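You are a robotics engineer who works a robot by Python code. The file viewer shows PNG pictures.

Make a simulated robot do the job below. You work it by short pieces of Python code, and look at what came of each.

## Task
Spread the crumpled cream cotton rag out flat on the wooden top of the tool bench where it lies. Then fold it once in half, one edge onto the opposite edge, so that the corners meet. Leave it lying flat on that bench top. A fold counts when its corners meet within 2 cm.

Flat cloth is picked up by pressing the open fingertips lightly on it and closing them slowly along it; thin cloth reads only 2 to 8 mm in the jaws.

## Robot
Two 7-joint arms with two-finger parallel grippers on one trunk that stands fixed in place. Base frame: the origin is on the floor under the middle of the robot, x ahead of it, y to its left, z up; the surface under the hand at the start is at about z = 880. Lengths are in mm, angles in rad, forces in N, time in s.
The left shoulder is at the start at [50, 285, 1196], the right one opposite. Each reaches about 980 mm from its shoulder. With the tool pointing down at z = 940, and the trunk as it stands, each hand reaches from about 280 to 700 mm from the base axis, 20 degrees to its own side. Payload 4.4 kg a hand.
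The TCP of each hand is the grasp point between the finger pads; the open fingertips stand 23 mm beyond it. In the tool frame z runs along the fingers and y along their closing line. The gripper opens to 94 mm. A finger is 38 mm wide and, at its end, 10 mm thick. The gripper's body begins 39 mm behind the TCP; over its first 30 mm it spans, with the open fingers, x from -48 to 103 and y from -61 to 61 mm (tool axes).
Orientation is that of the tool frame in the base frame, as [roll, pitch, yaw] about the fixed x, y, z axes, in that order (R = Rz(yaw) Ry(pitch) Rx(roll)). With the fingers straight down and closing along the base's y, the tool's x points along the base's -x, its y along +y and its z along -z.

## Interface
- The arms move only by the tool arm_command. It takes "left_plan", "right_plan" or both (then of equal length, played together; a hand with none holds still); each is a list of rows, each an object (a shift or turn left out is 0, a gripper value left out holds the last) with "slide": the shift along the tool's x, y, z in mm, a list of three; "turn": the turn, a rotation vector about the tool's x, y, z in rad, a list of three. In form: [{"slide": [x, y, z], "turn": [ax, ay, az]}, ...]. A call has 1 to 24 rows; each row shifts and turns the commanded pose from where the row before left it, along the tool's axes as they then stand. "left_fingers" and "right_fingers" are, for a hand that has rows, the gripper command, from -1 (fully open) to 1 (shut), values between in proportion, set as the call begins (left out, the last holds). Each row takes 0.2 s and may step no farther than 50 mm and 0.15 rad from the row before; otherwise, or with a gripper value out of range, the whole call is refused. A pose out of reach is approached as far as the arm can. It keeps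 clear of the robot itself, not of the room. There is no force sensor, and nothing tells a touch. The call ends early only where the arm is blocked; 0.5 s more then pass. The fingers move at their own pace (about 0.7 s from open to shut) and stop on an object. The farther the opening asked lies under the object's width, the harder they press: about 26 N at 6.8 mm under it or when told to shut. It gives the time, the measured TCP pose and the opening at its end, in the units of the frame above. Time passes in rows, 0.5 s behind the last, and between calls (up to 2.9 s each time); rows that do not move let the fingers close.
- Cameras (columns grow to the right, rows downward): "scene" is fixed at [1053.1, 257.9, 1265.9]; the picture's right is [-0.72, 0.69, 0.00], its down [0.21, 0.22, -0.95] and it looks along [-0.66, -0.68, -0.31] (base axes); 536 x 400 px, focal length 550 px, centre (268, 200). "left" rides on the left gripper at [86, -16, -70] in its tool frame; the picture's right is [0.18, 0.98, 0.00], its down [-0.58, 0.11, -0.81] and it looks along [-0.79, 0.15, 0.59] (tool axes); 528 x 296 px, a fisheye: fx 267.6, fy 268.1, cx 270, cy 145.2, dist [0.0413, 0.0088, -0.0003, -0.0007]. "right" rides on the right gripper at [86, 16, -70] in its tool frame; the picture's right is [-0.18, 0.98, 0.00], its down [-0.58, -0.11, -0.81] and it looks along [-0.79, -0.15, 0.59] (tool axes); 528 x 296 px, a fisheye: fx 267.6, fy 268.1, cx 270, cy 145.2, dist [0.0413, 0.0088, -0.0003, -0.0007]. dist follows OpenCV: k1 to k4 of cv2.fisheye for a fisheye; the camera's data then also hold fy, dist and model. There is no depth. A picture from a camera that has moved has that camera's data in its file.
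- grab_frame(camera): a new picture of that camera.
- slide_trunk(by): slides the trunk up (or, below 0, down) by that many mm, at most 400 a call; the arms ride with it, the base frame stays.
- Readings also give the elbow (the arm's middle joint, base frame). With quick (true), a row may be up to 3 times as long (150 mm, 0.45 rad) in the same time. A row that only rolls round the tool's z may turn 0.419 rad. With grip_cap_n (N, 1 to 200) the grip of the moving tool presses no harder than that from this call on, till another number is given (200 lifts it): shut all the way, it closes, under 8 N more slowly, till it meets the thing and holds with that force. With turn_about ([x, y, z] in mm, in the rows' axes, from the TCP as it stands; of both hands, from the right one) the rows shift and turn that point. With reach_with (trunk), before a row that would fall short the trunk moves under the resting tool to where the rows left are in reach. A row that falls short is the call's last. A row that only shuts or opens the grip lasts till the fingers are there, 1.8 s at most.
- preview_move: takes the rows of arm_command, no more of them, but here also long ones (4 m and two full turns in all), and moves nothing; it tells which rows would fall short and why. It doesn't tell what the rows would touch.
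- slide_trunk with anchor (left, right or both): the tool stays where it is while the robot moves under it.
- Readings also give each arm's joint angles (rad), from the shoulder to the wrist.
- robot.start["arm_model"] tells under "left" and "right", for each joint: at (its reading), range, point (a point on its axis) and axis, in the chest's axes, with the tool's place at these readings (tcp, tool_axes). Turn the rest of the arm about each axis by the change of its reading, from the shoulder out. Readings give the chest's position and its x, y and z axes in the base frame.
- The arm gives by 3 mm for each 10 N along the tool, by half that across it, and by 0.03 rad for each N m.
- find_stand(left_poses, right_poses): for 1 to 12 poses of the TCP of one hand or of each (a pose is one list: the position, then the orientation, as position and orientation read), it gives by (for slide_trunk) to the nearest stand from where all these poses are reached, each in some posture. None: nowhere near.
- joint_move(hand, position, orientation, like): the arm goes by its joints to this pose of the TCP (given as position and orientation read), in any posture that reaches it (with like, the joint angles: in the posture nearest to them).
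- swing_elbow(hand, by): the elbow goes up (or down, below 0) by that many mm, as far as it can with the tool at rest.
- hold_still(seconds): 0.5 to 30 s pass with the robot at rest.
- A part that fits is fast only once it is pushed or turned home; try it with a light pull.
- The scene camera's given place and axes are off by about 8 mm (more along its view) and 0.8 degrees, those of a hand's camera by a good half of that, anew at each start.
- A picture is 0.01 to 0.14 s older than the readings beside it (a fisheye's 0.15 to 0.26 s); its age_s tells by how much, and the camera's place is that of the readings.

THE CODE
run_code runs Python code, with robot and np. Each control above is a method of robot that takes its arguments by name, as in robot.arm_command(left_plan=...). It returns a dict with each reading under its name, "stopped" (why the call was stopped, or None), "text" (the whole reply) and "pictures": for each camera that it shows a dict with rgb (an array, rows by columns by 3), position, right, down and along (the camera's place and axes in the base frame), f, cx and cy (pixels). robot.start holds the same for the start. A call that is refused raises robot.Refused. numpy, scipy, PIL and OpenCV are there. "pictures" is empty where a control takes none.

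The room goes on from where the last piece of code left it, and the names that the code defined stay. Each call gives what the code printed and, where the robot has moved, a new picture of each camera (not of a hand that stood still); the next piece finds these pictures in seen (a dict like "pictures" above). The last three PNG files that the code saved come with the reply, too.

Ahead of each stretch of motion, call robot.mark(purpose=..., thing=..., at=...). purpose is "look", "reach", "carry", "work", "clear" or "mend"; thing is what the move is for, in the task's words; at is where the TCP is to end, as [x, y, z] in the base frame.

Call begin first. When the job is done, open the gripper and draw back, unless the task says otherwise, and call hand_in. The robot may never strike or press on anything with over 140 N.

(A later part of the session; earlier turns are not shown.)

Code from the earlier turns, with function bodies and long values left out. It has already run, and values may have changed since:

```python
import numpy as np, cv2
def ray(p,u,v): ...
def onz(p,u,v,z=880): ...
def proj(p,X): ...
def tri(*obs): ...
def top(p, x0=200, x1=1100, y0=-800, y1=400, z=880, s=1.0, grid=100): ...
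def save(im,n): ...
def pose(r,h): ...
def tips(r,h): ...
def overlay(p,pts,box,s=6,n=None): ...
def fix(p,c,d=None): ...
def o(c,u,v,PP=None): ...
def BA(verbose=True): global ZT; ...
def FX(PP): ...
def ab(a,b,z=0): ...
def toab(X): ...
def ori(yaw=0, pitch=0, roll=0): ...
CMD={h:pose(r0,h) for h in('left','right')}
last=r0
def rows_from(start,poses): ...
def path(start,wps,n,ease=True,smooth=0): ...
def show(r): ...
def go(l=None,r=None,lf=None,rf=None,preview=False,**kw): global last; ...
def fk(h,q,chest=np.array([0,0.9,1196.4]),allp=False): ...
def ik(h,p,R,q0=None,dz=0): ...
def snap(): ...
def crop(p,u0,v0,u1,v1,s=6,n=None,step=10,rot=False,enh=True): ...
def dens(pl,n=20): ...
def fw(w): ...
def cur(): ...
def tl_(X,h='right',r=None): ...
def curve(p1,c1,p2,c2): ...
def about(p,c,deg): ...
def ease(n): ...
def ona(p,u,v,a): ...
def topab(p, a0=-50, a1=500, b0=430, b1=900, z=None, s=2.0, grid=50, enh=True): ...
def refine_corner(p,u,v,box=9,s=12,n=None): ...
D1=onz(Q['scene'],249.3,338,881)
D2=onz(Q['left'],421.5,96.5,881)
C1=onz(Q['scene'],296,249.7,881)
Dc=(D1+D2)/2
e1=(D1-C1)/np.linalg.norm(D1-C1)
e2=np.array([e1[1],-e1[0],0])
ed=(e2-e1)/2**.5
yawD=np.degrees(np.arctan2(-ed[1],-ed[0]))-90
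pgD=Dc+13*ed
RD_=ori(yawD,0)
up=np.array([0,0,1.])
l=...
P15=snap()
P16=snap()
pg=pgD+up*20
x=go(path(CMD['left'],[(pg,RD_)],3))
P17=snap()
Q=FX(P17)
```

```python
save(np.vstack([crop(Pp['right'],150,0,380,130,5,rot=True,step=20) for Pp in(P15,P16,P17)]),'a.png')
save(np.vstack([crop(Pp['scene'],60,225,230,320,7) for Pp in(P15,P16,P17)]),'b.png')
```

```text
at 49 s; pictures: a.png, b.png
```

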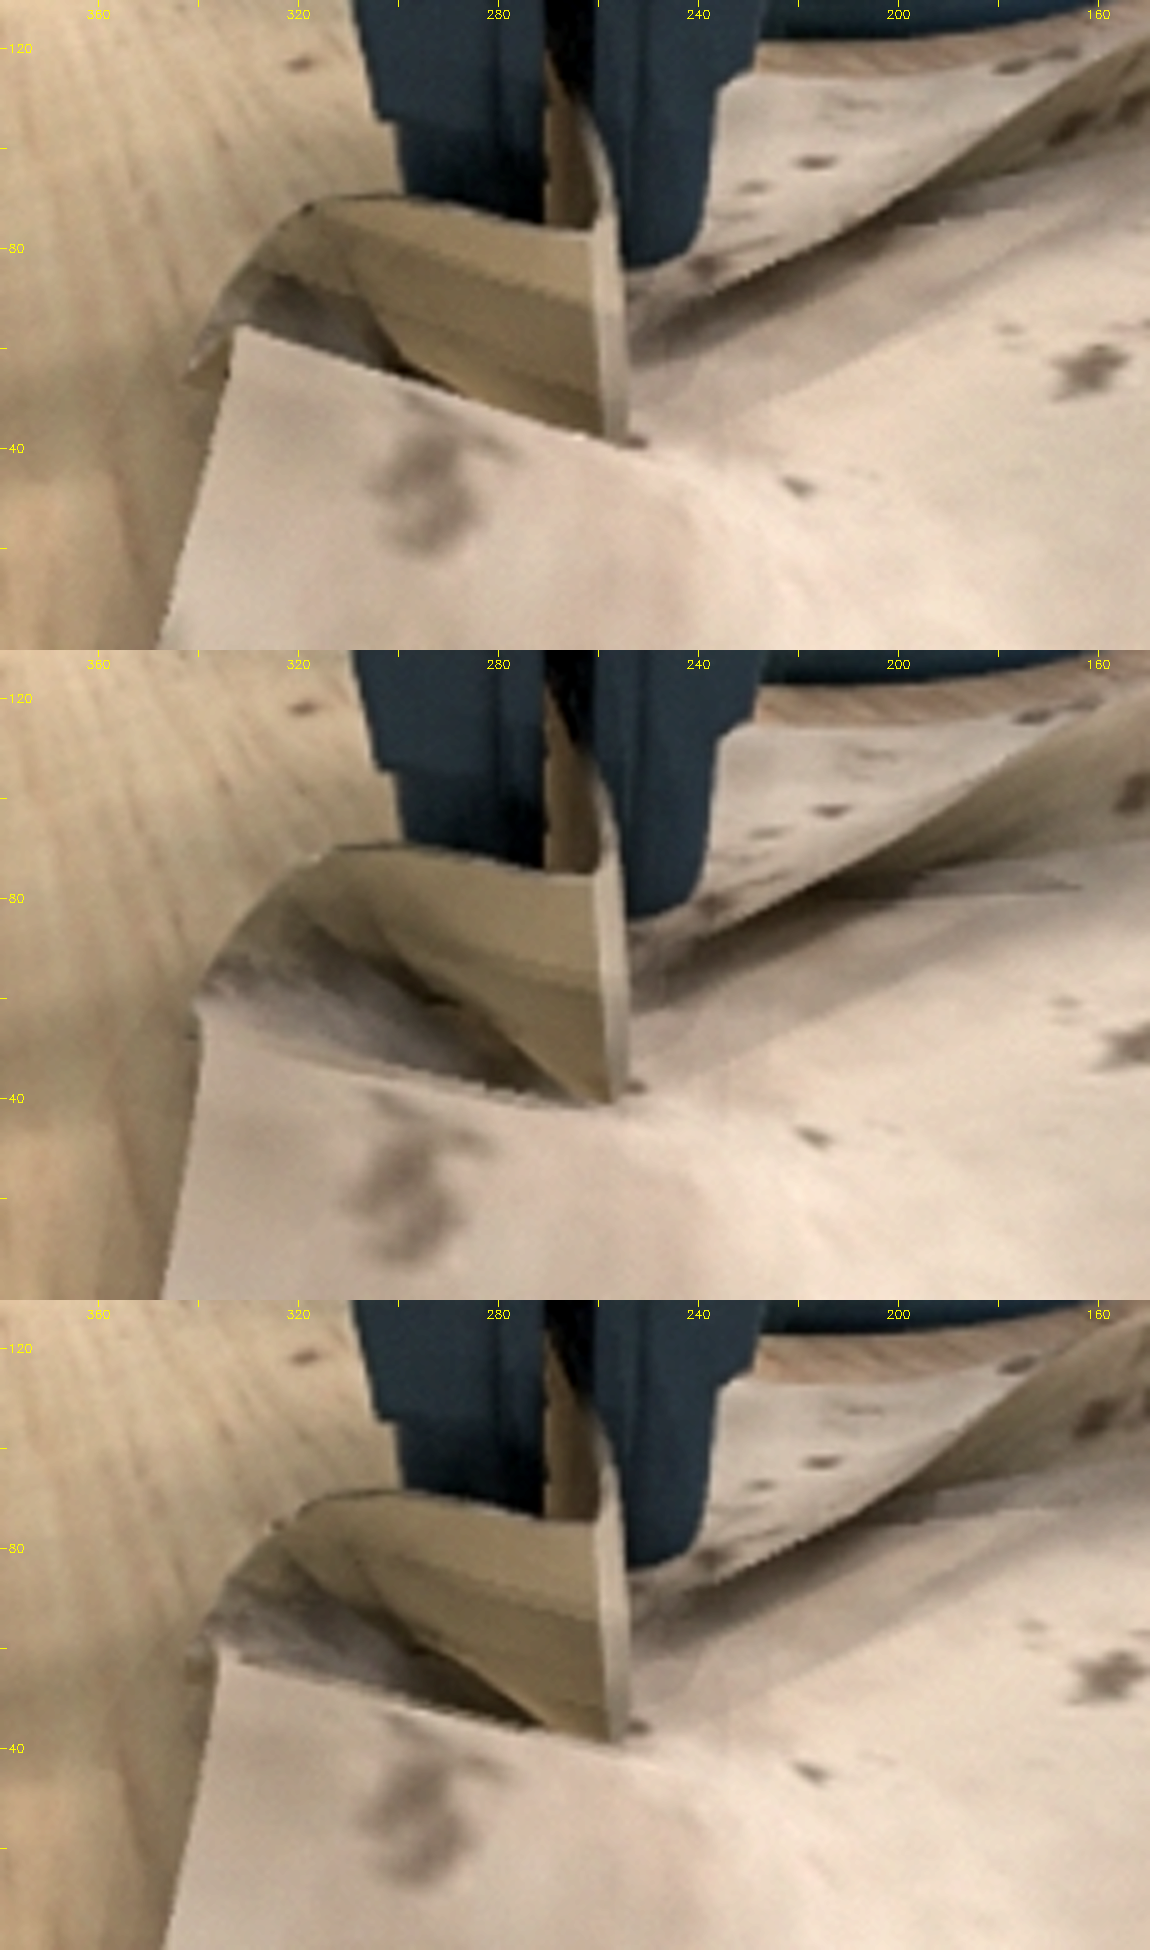

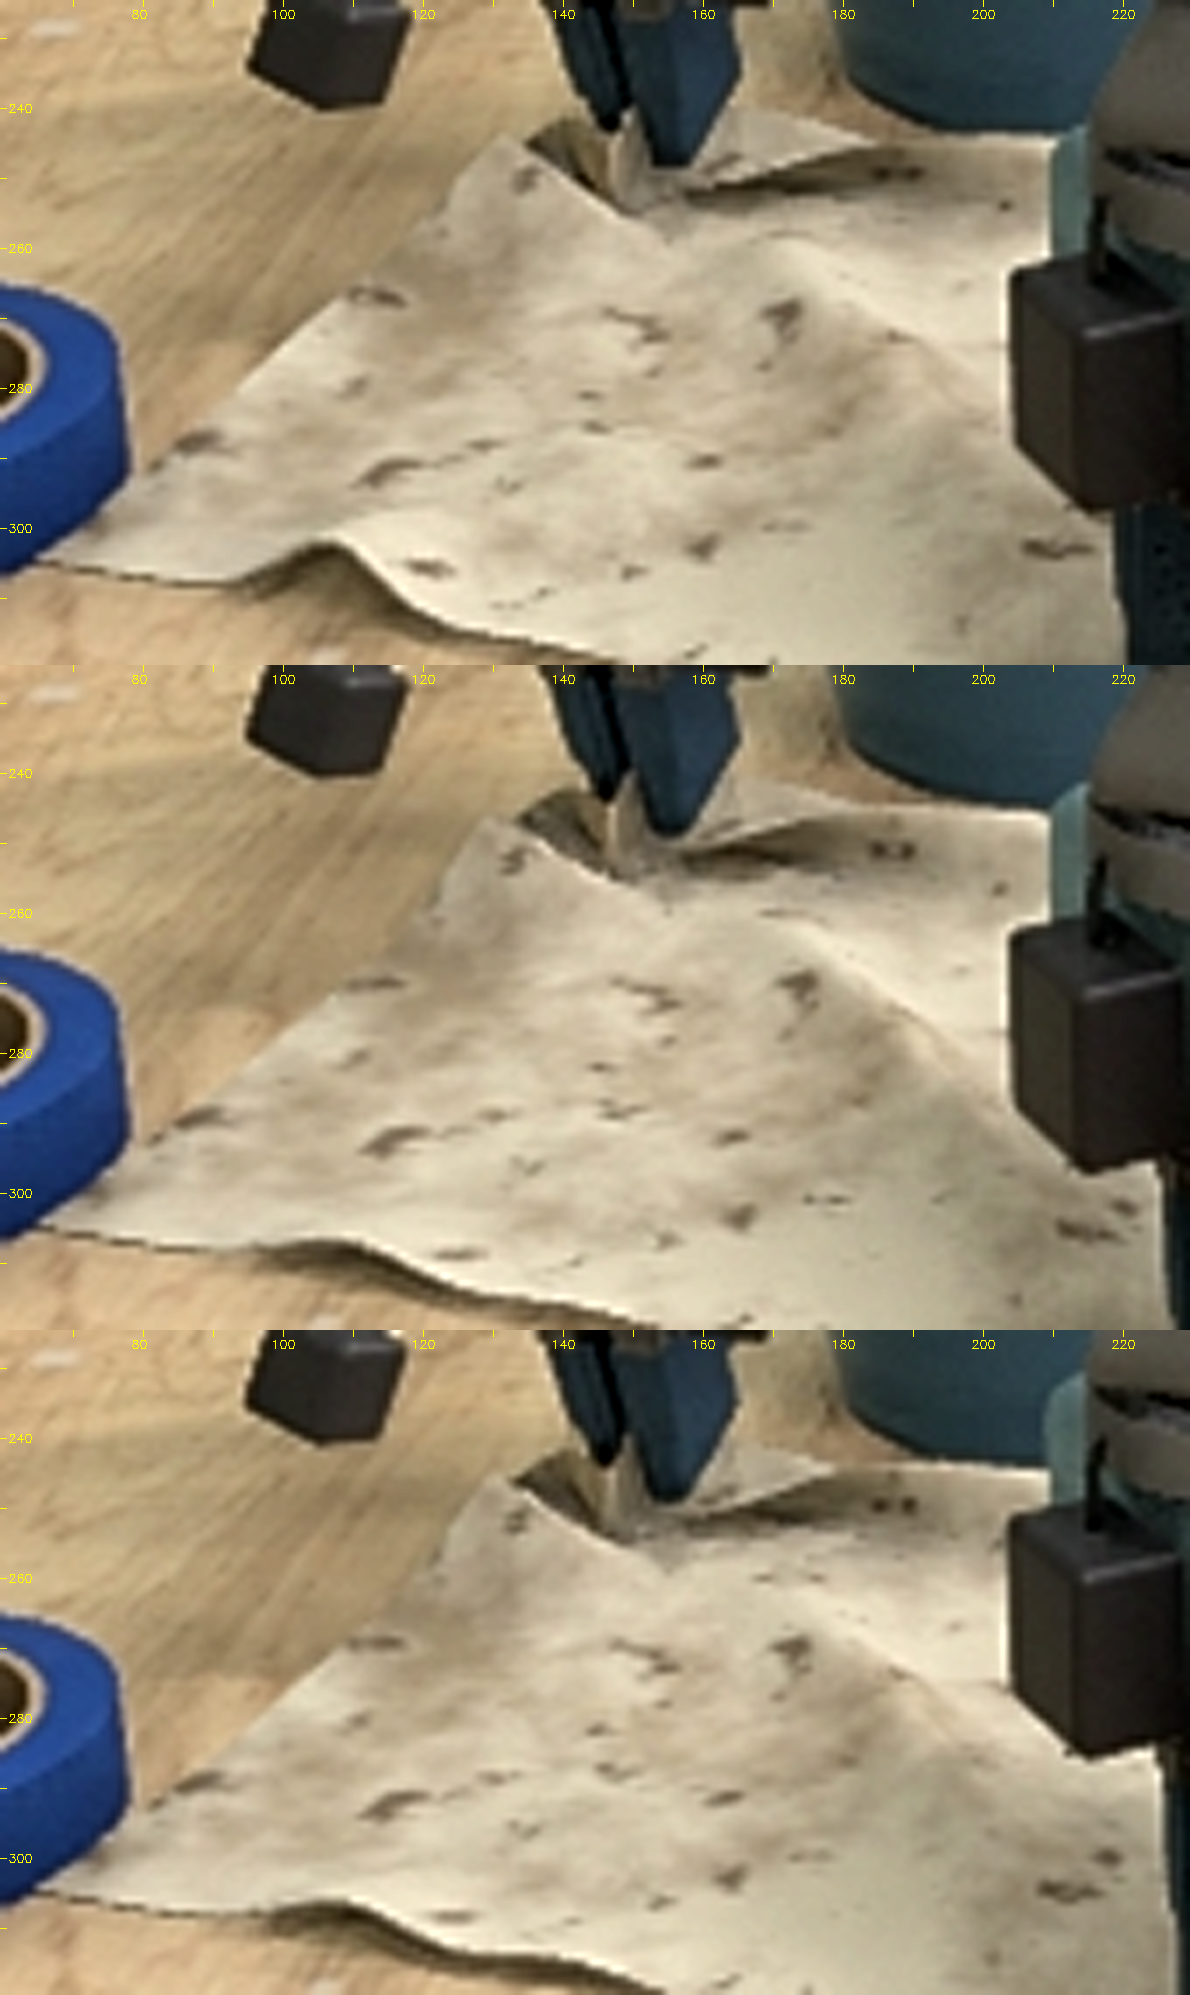

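```python
D1=onz(Q['scene'],251,337.5,881);print(toab(D1))
pgD=D1+37*ed;pgD[2]=902.
print(toab(pgD))
RD_=ori(-14,2)
pr1=CMD['right'][0]+ab(30,-20,4)
robot.mark(purpose='mend',thing='corner of the cotton rag',at=[float(v) for v in pgD])
l=path(CMD['left'],[(pgD+up*20,RD_)],4)+path((pgD+up*20,RD_),[(pgD,RD_)],3,ease=False)
r=path(CMD['right'],[(pr1,CMD['right'][1])],4);r+=[r[-1]]*3
x=go(l,r,preview=True)
if 'every row' not in x['text']:
    for pit in(4,6,8): print(pit);go([(pgD,ori(-14,pit))],preview=True)
    for pit in(0,4,8): print(pit,ik('left',pgD,ori(-14,pit),last['left_joint angles']),ik('left',pgD,ori(-40,pit),last['left_joint angles'])[1])
```

```text
[310.7 591.7 881. ]
[279.  610.9 902. ]
every row is in reach
at 49 s; pictures: scene
```

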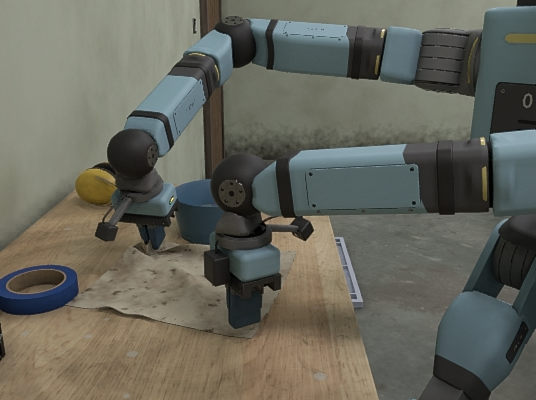

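```python
RD_=ori(-14,0.5)
l=path(CMD['left'],[(pgD+up*18,RD_)],3)+path((pgD+up*18,RD_),[(pgD,RD_)],3,ease=False);l+=[l[-1]]*3
r=[CMD['right']]*5+path(CMD['right'],[(pr1,CMD['right'][1])],4)
x=go(l,r,preview=True)
if 'every row' in x['text']:
    x=go(l,r,lf=fw(46),grip_cap_n=200)
    P18=snap();Q=FX(P18)
    crop(P18['left'],130,0,420,200,5,'b.png',rot=True,step=20)
    crop(P18['scene'],50,220,320,370,5,'a.png')
```

```text
every row is in reach
t 51.4 stopped None
left [ 628.  -233.8  905.6] ab [278.7 609.4 905.6] err [-1.3  0.8  3.6] 0.004 w 46.3 q [1.401, -0.394, -1.686, 0.674, -1.634, 1.412, -2.304] elb [422.6, 108.0, 1127.1]
right [ 579.5 -483.2  923.8] ab [ 68.1 751.4 923.8] err [-0.3  0.5  1.8] 0.007 w 2.3 q [1.742, 0.979, -2.112, 1.557, -1.477, 1.522, -0.023] elb [295.4, -624.2, 1226.2]
chest [-0.5, 0.2, 1194.0]
at 51 s; pictures: scene, right, left, b.png, a.png
```

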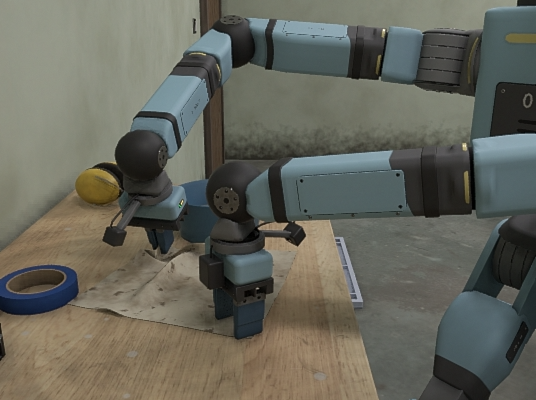

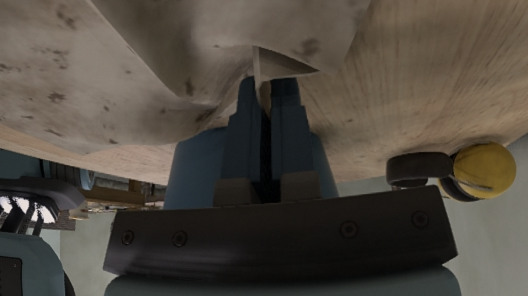

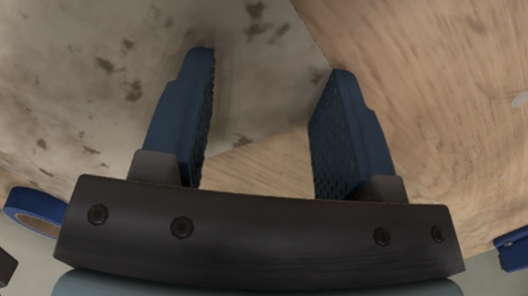

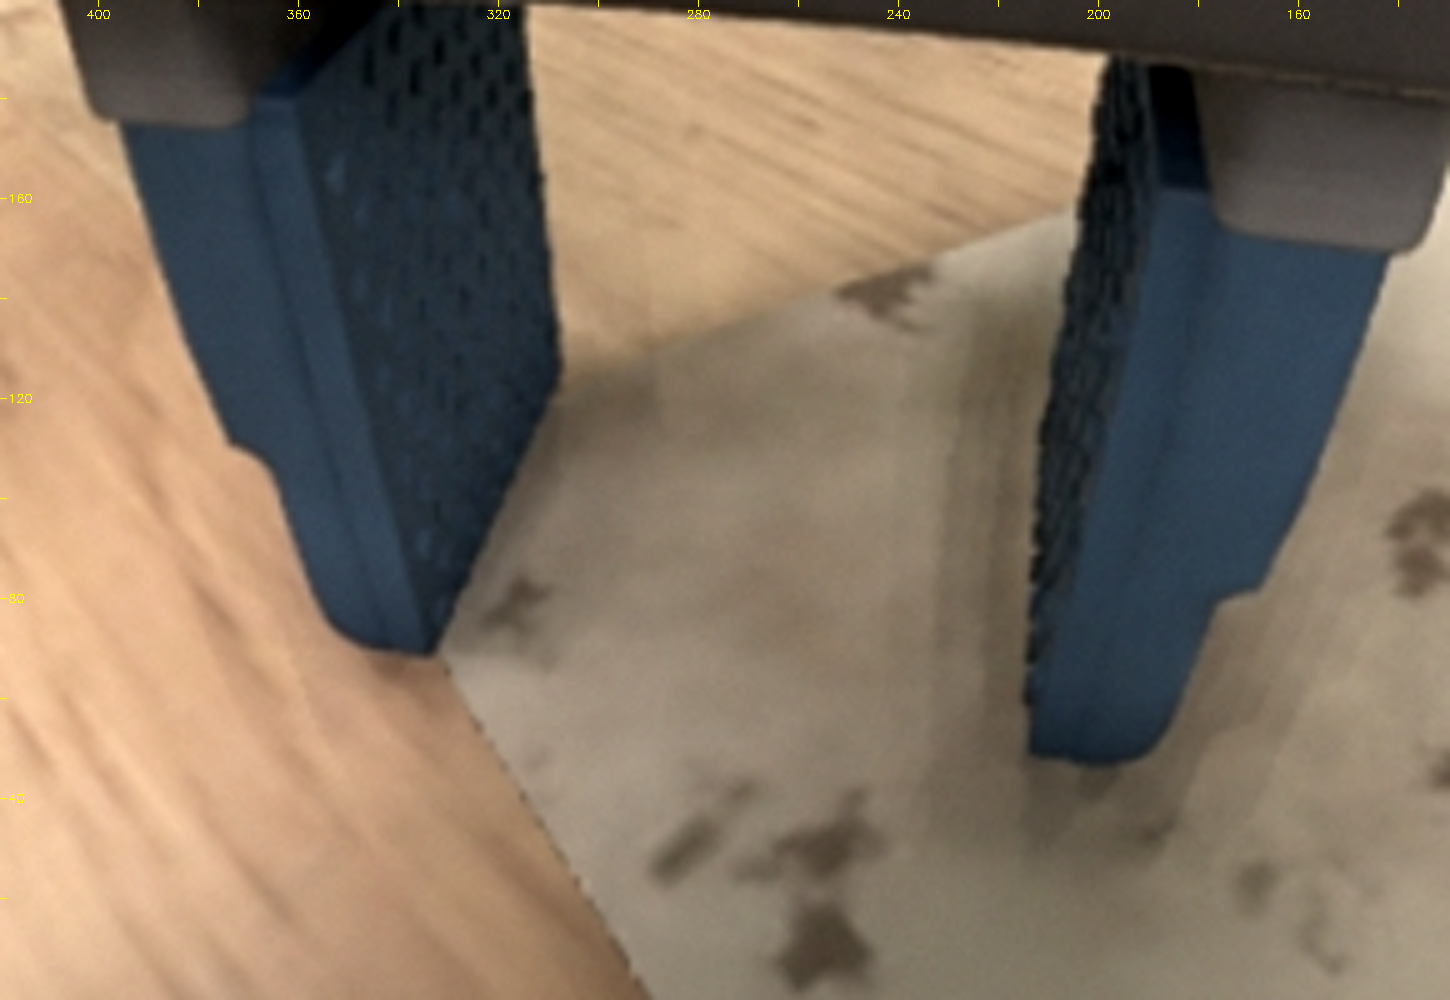

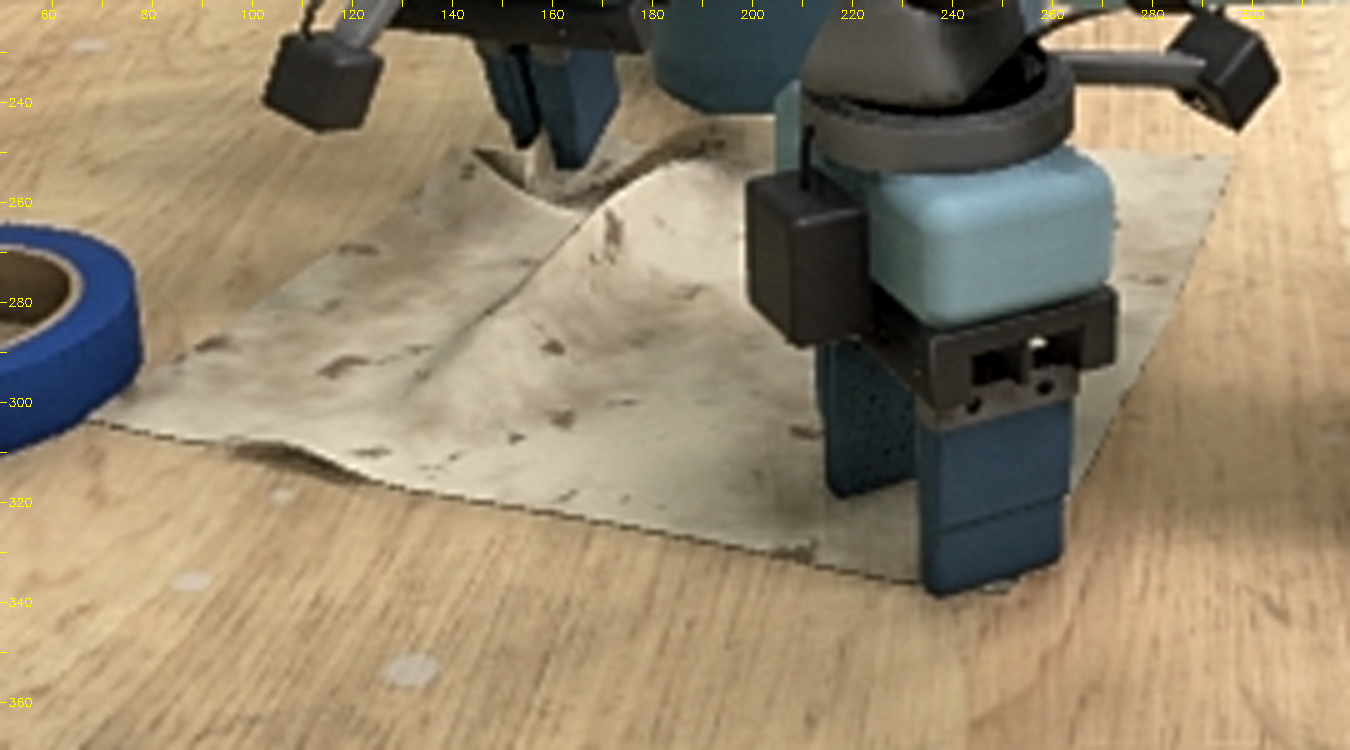

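```python
robot.mark(purpose='reach',thing='corner of the cotton rag',at=[float(v) for v in pgD])
x=go([CMD['left']]*6,lf=1,grip_cap_n=7)
P19=snap();Q=FX(P19)
crop(P19['left'],130,0,420,200,5,'b.png',rot=True,step=20)
crop(P19['scene'],50,220,320,370,5,'a.png')
```

```text
t 56.2 stopped None
left [ 628.4 -234.2  905.7] ab [278.7 610.  905.7] err [-0.9  0.4  3.7] 0.003 w 0.2 q [1.401, -0.396, -1.686, 0.668, -1.634, 1.412, -2.304] elb [422.4, 103.6, 1129.1]
right [ 579.4 -483.3  923.9] ab [ 68.  751.4 923.9] err [-0.4  0.4  1.9] 0.007 w 2.3 q [1.742, 0.979, -2.112, 1.557, -1.477, 1.522, -0.023] elb [295.4, -624.2, 1226.2]
chest [-0.5, 0.1, 1194.0]
at 56 s; pictures: scene, left, b.png, a.png
```

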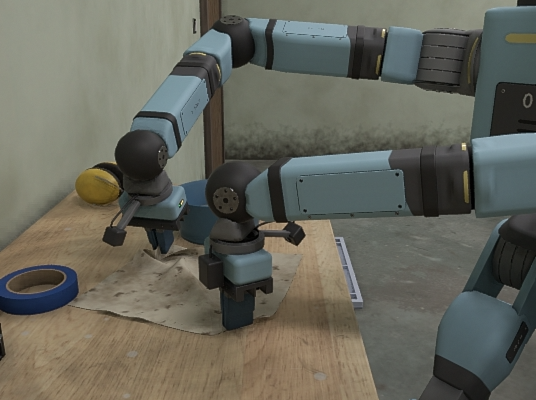

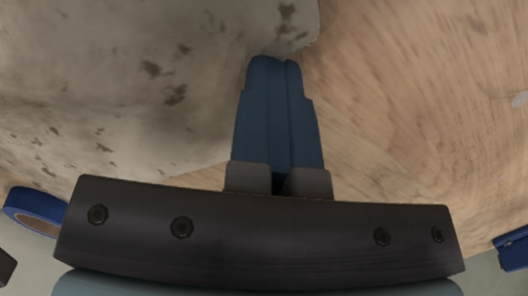

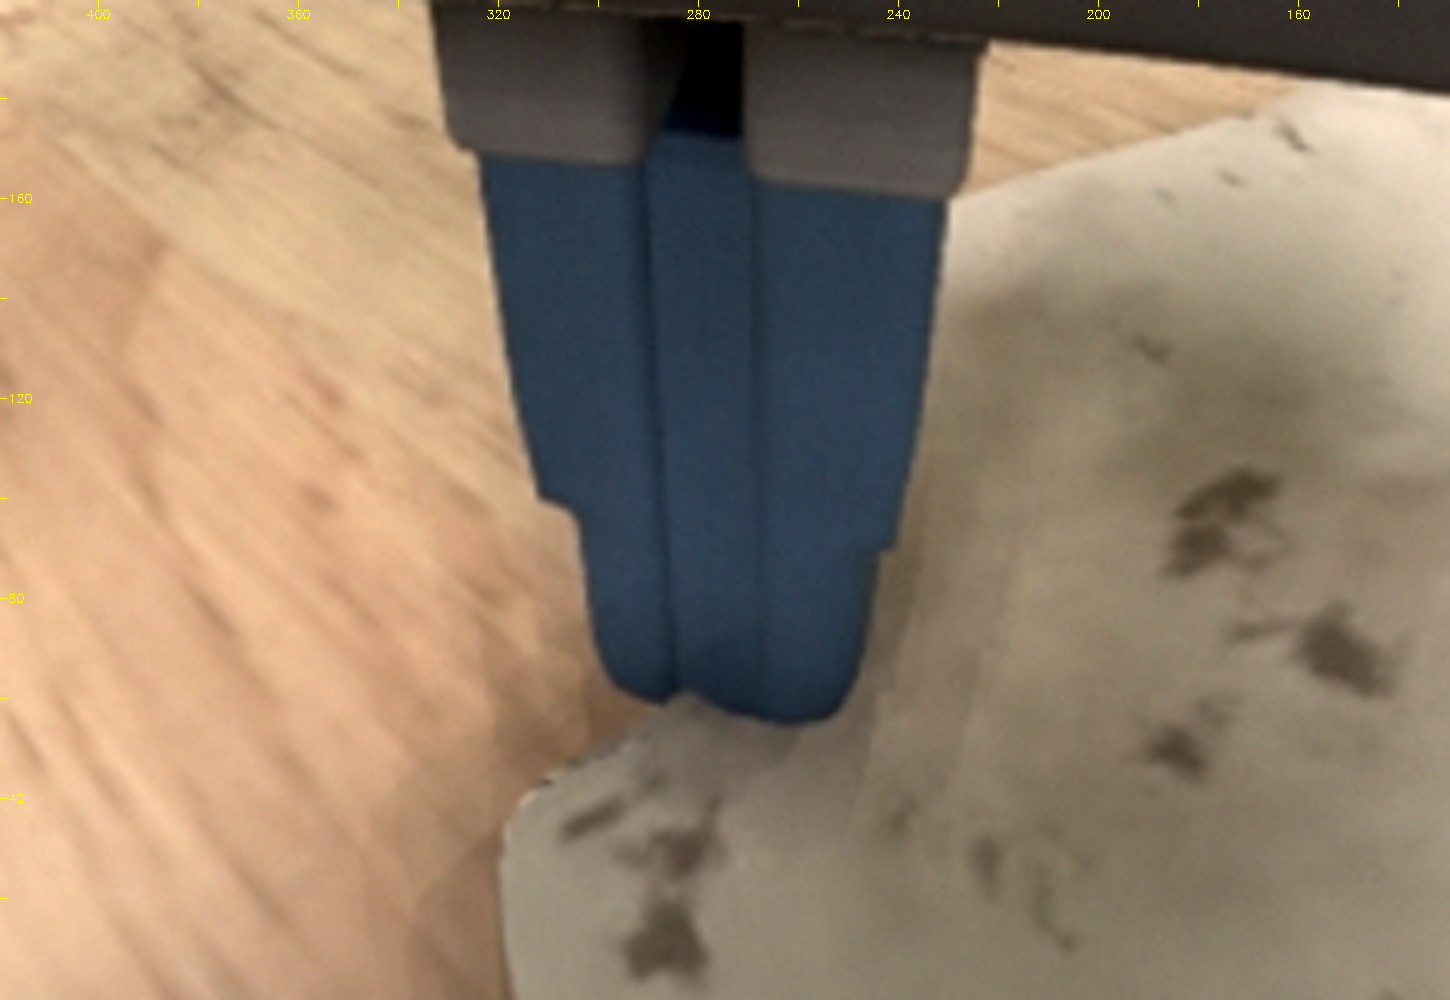

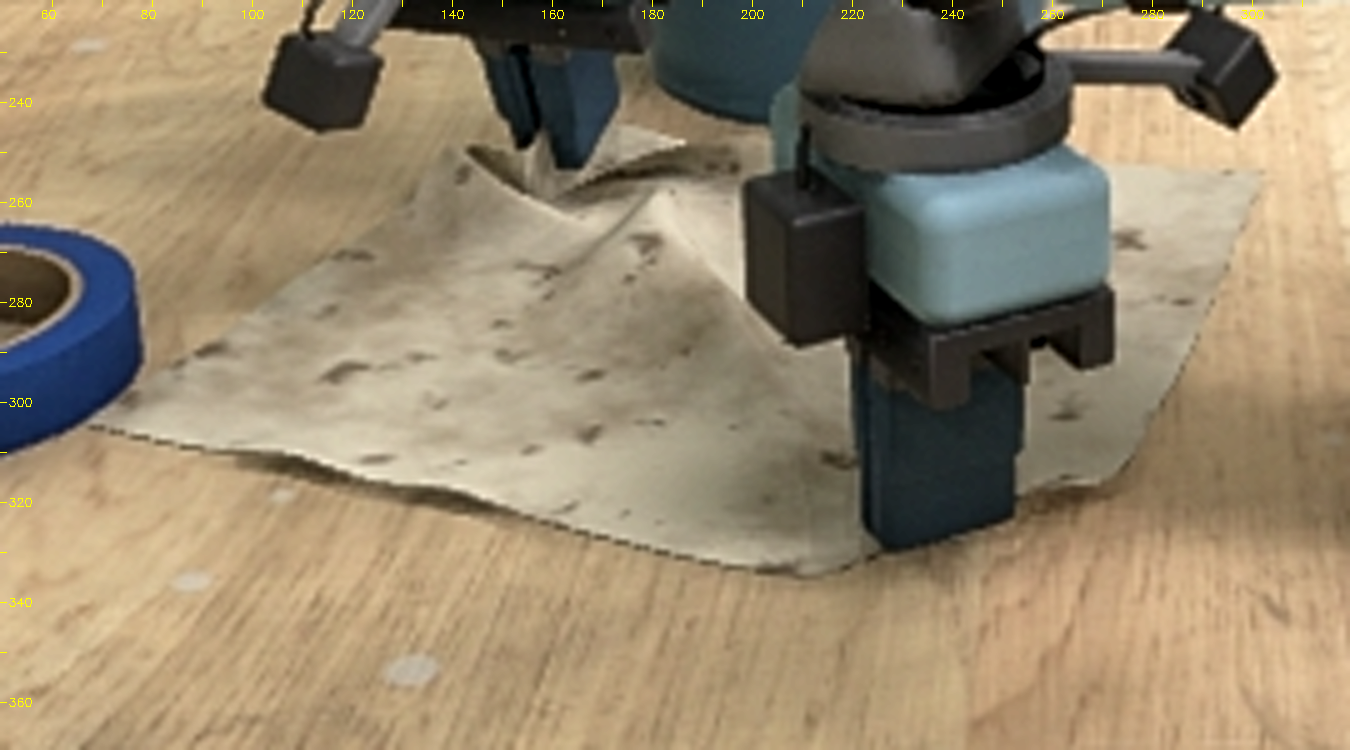

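```python
pg=pgD+up*18
robot.mark(purpose='mend',thing='corner of the cotton rag',at=[float(v) for v in pg])
x=go(path(CMD['left'],[(pg,RD_)],3),lf=1,grip_cap_n=200)
P20=snap();Q=FX(P20)
crop(P20['left'],130,0,420,200,5,'b.png',rot=True,step=20)
crop(P20['scene'],170,270,320,370,8,'a.png')
```

```text
t 57.1 stopped None
left [ 628.1 -235.4  919.1] ab [277.7 610.6 919.1] err [-1.2 -0.8 -0.9] 0.003 w 0.2 q [1.424, -0.387, -1.676, 0.693, -1.625, 1.431, -2.292] elb [425.6, 109.2, 1134.7]
right [ 580.8 -484.4  922.2] ab [ 68.2 753.2 922.2] err [ 1.  -0.7  0.2] 0.006 w 2.3 q [1.74, 0.979, -2.112, 1.557, -1.477, 1.522, -0.023] elb [295.4, -624.2, 1226.2]
chest [0.5, -0.8, 1195.1]
at 57 s; pictures: scene, left, b.png, a.png
```

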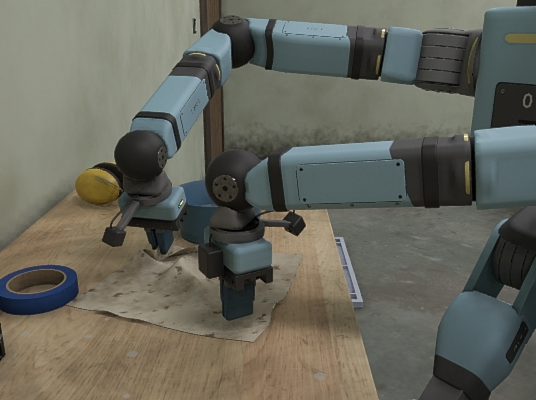

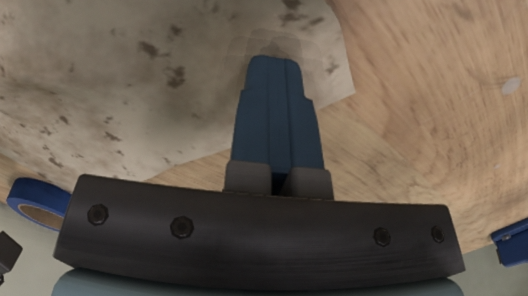

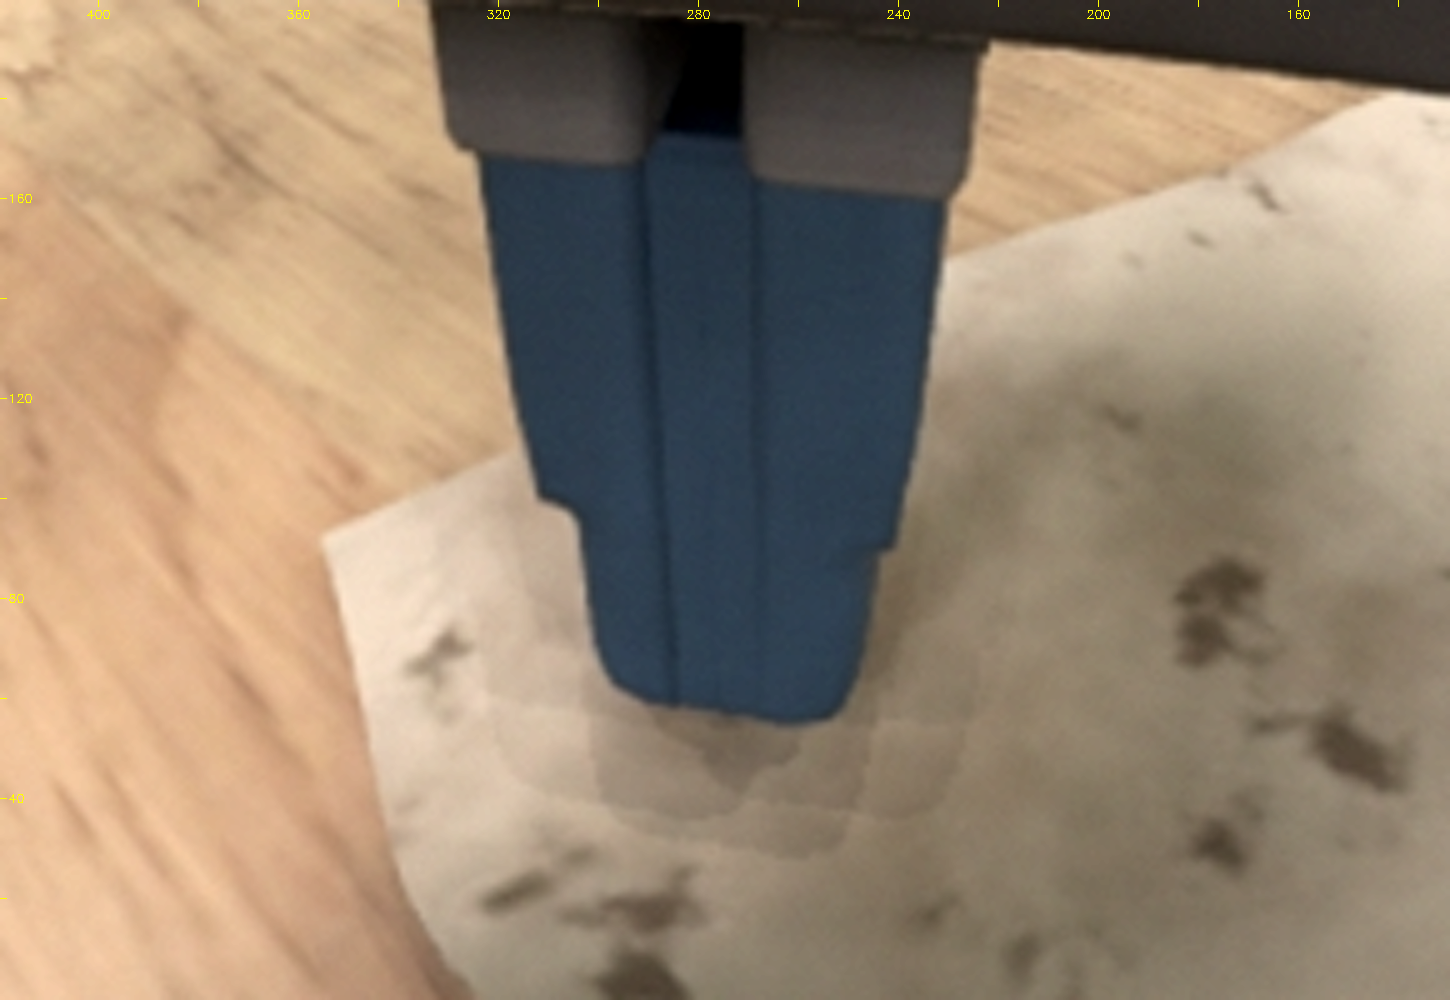

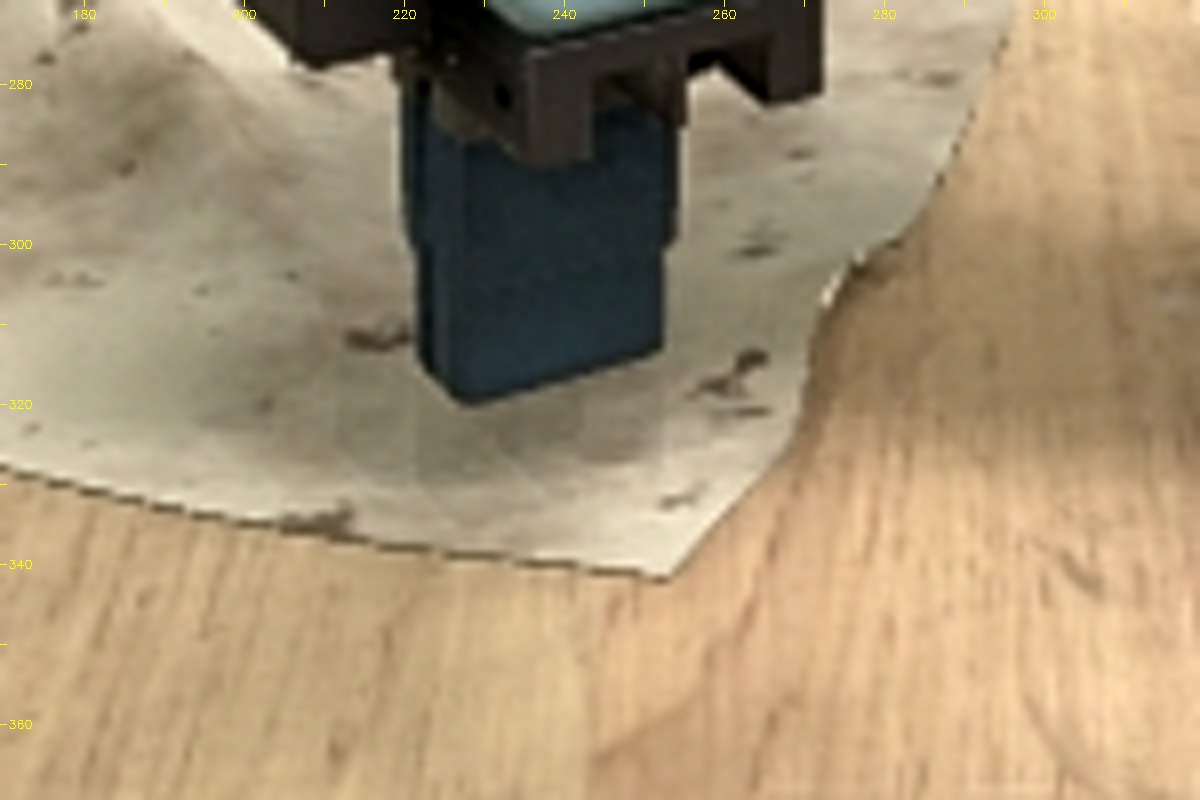

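```python
pin=ab(284,606,901.)
pr1=ab(50,765,1040)
robot.mark(purpose='mend',thing='pleat in the cotton rag',at=[float(v) for v in pr1])
l=path(CMD['left'],[(pin+up*8,RD_),(pin,RD_)],3);l+=[l[-1]]*9
r=[CMD['right']]*3+path(CMD['right'],[(pr1,ori(200,10))],9)
x=go(l,r,preview=True)
if 'every row' in x['text']:
    x=go(l,r)
    P21=snap();Q=FX(P21)
    crop(P21['right'],60,0,380,220,4,'b.png',rot=True,step=20)
    crop(P21['scene'],50,140,320,370,5,'a.png')
```

```text
every row is in reach
t 60.0 stopped None
left [ 628.5 -228.2  904.6] ab [283.1 605.8 904.6] err [-0.8 -0.5  3.6] 0.004 w 0.2 q [1.405, -0.374, -1.688, 0.705, -1.634, 1.414, -2.292] elb [429.9, 110.2, 1127.9]
right [ 577.3 -505.8 1041.3] ab [  50.6  765.9 1041.3] err [ 1.  -0.2  1.3] 0.004 w 2.3 q [1.92, 1.119, -2.025, 1.623, -1.407, 1.599, 0.11] elb [240.1, -654.1, 1254.4]
chest [-1.5, 0.0, 1195.5]
at 60 s; pictures: scene, right, left, b.png, a.png
```

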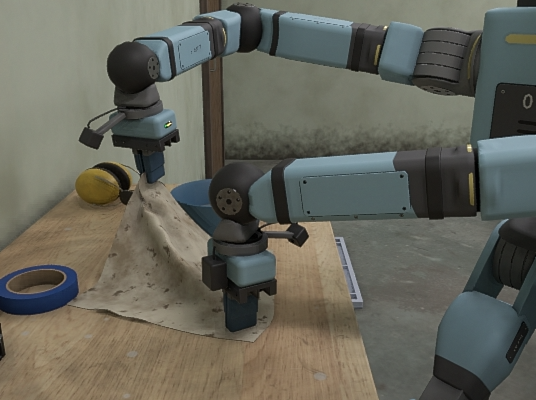

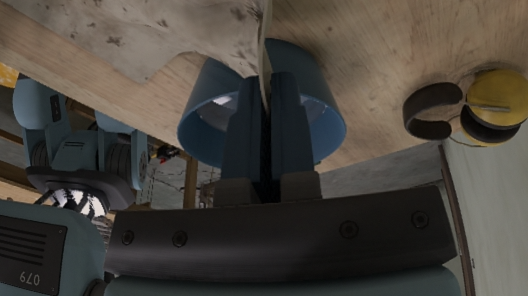

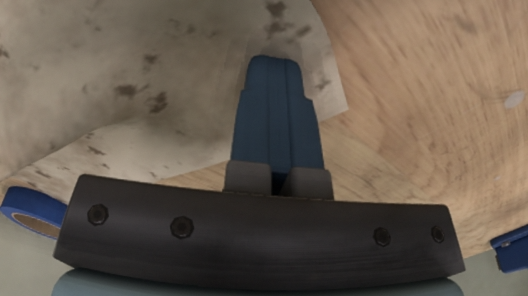

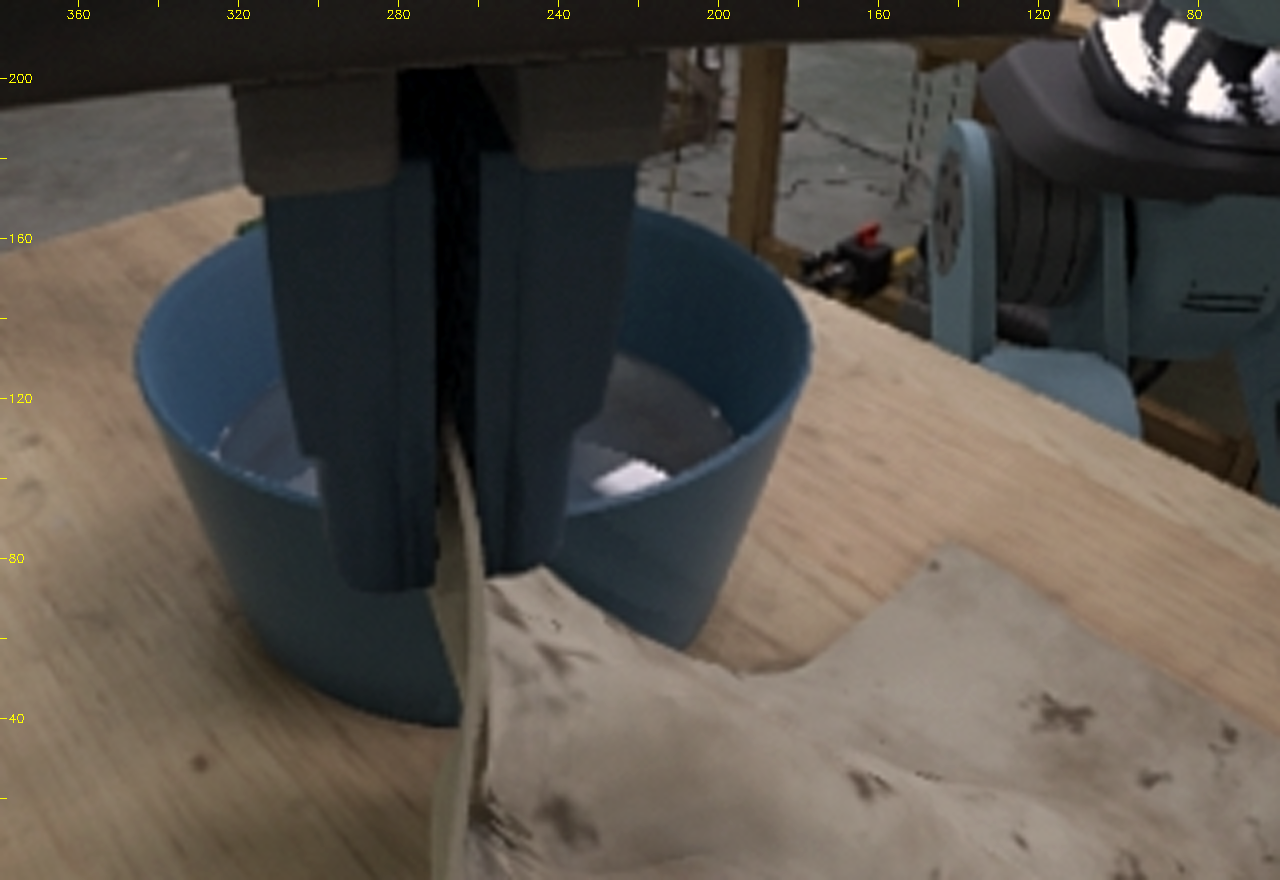

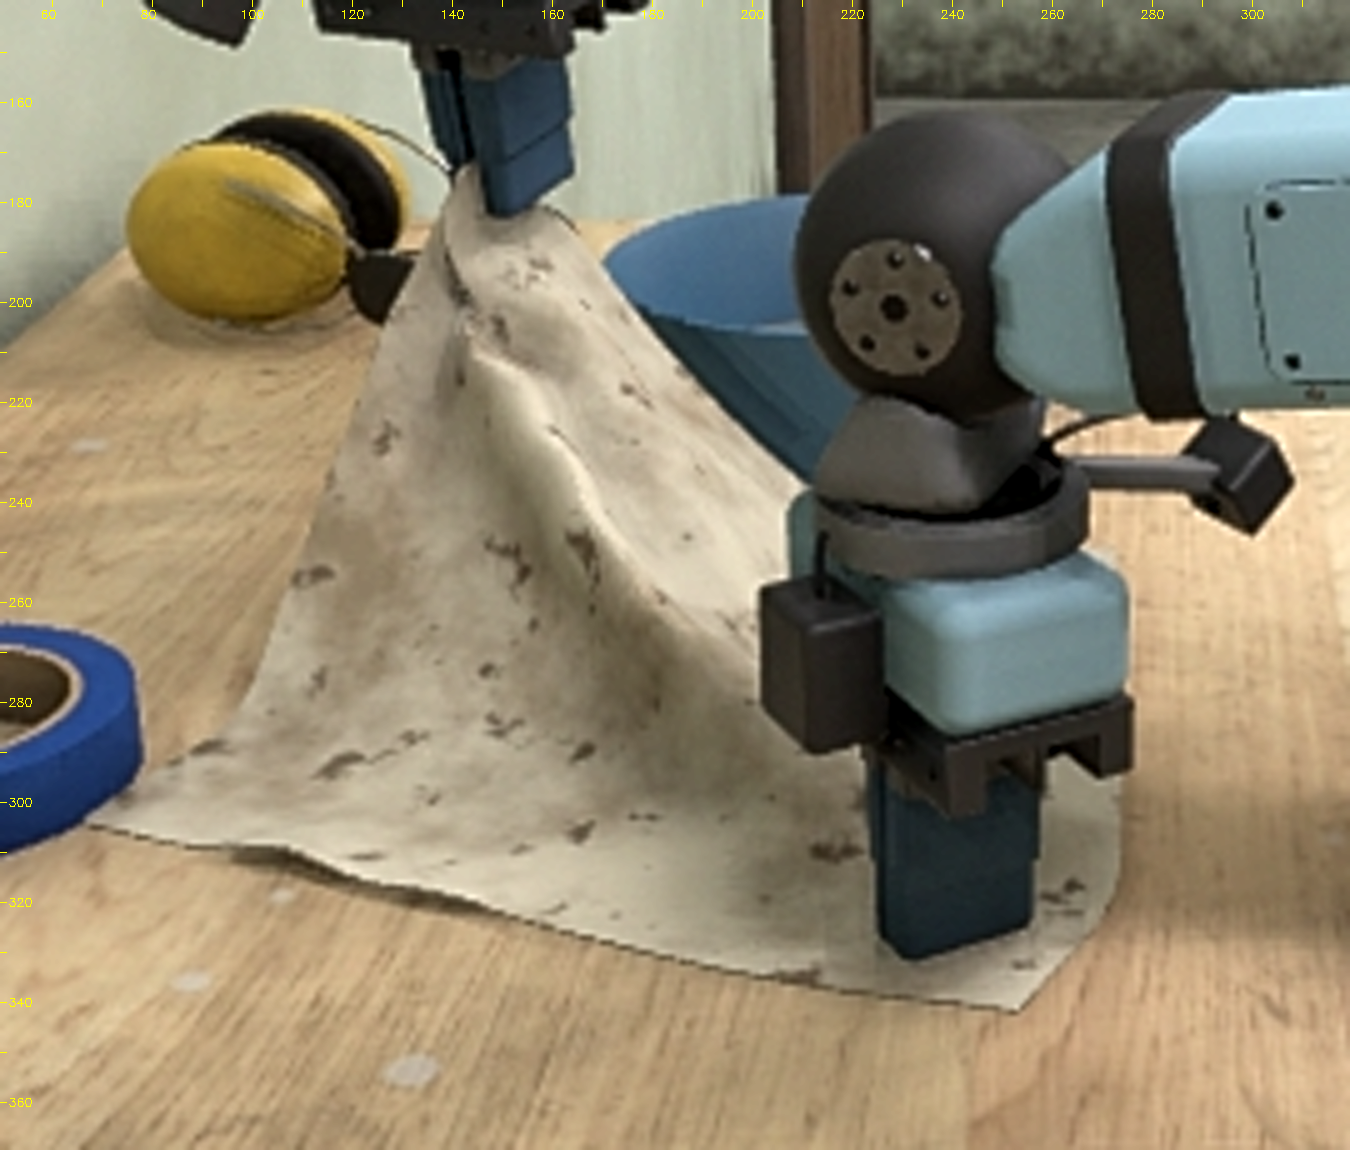

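```python
print(toab(onz(Q['scene'],253.5,341.7,881)))
pin0=CMD['left'][0];pin1=ab(385,528,901.5)
pr0=CMD['right'][0];pr1=ab(150,779,920)
n=14;l=[];r=[]
for s in ease(n):
    sl=min(1,s*1.08)
    pl=pin0+(pin1-pin0)*sl
    pr_=pr0+(pr1-pr0)*np.array([s,s,s**1.0])
    l.append((pl,ori(-14+14*sl,0.5)));r.append((pr_,ori(200+22*s,10+5*s,-18*s)))
print([round(np.linalg.norm(a[0]-23*up-(b[0]+23*b[1][:,2]))) for a,b in zip(l,r)])
robot.mark(purpose='work',thing='cotton rag',at=[float(v) for v in pin1])
x=go(l,r,preview=True)
if 'every row' in x['text']:
    x=go(l,r)
    P22=snap();Q=FX(P22)
    crop(P22['scene'],20,200,360,400,4,'a.png',step=20)
    save(topab(Q['scene']),'b.png')
```

```text
[320.4 588.2 881. ]
[317, 317, 318, 319, 321, 323, 326, 330, 334, 339, 343, 347, 345, 343]
every row is in reach
t 63.3 stopped None
left [ 645.1 -101.6  905.5] ab [384.3 528.  905.5] err [-0.5 -0.5  4. ] 0.011 w 0.2 q [1.424, -0.035, -1.676, 1.096, -1.66, 1.407, -2.002] elb [463.6, 251.5, 1131.6]
right [ 657.6 -445.   920.8] ab [150.3 779.7 920.8] err [ 0.7 -0.2  0.8] 0.007 w 2.3 q [1.618, 0.785, -1.991, 1.182, -1.182, 1.583, -0.372] elb [359.8, -570.4, 1201.2]
chest [-1.5, -0.3, 1195.1]
at 63 s; pictures: scene, right, left, a.png, b.png
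```

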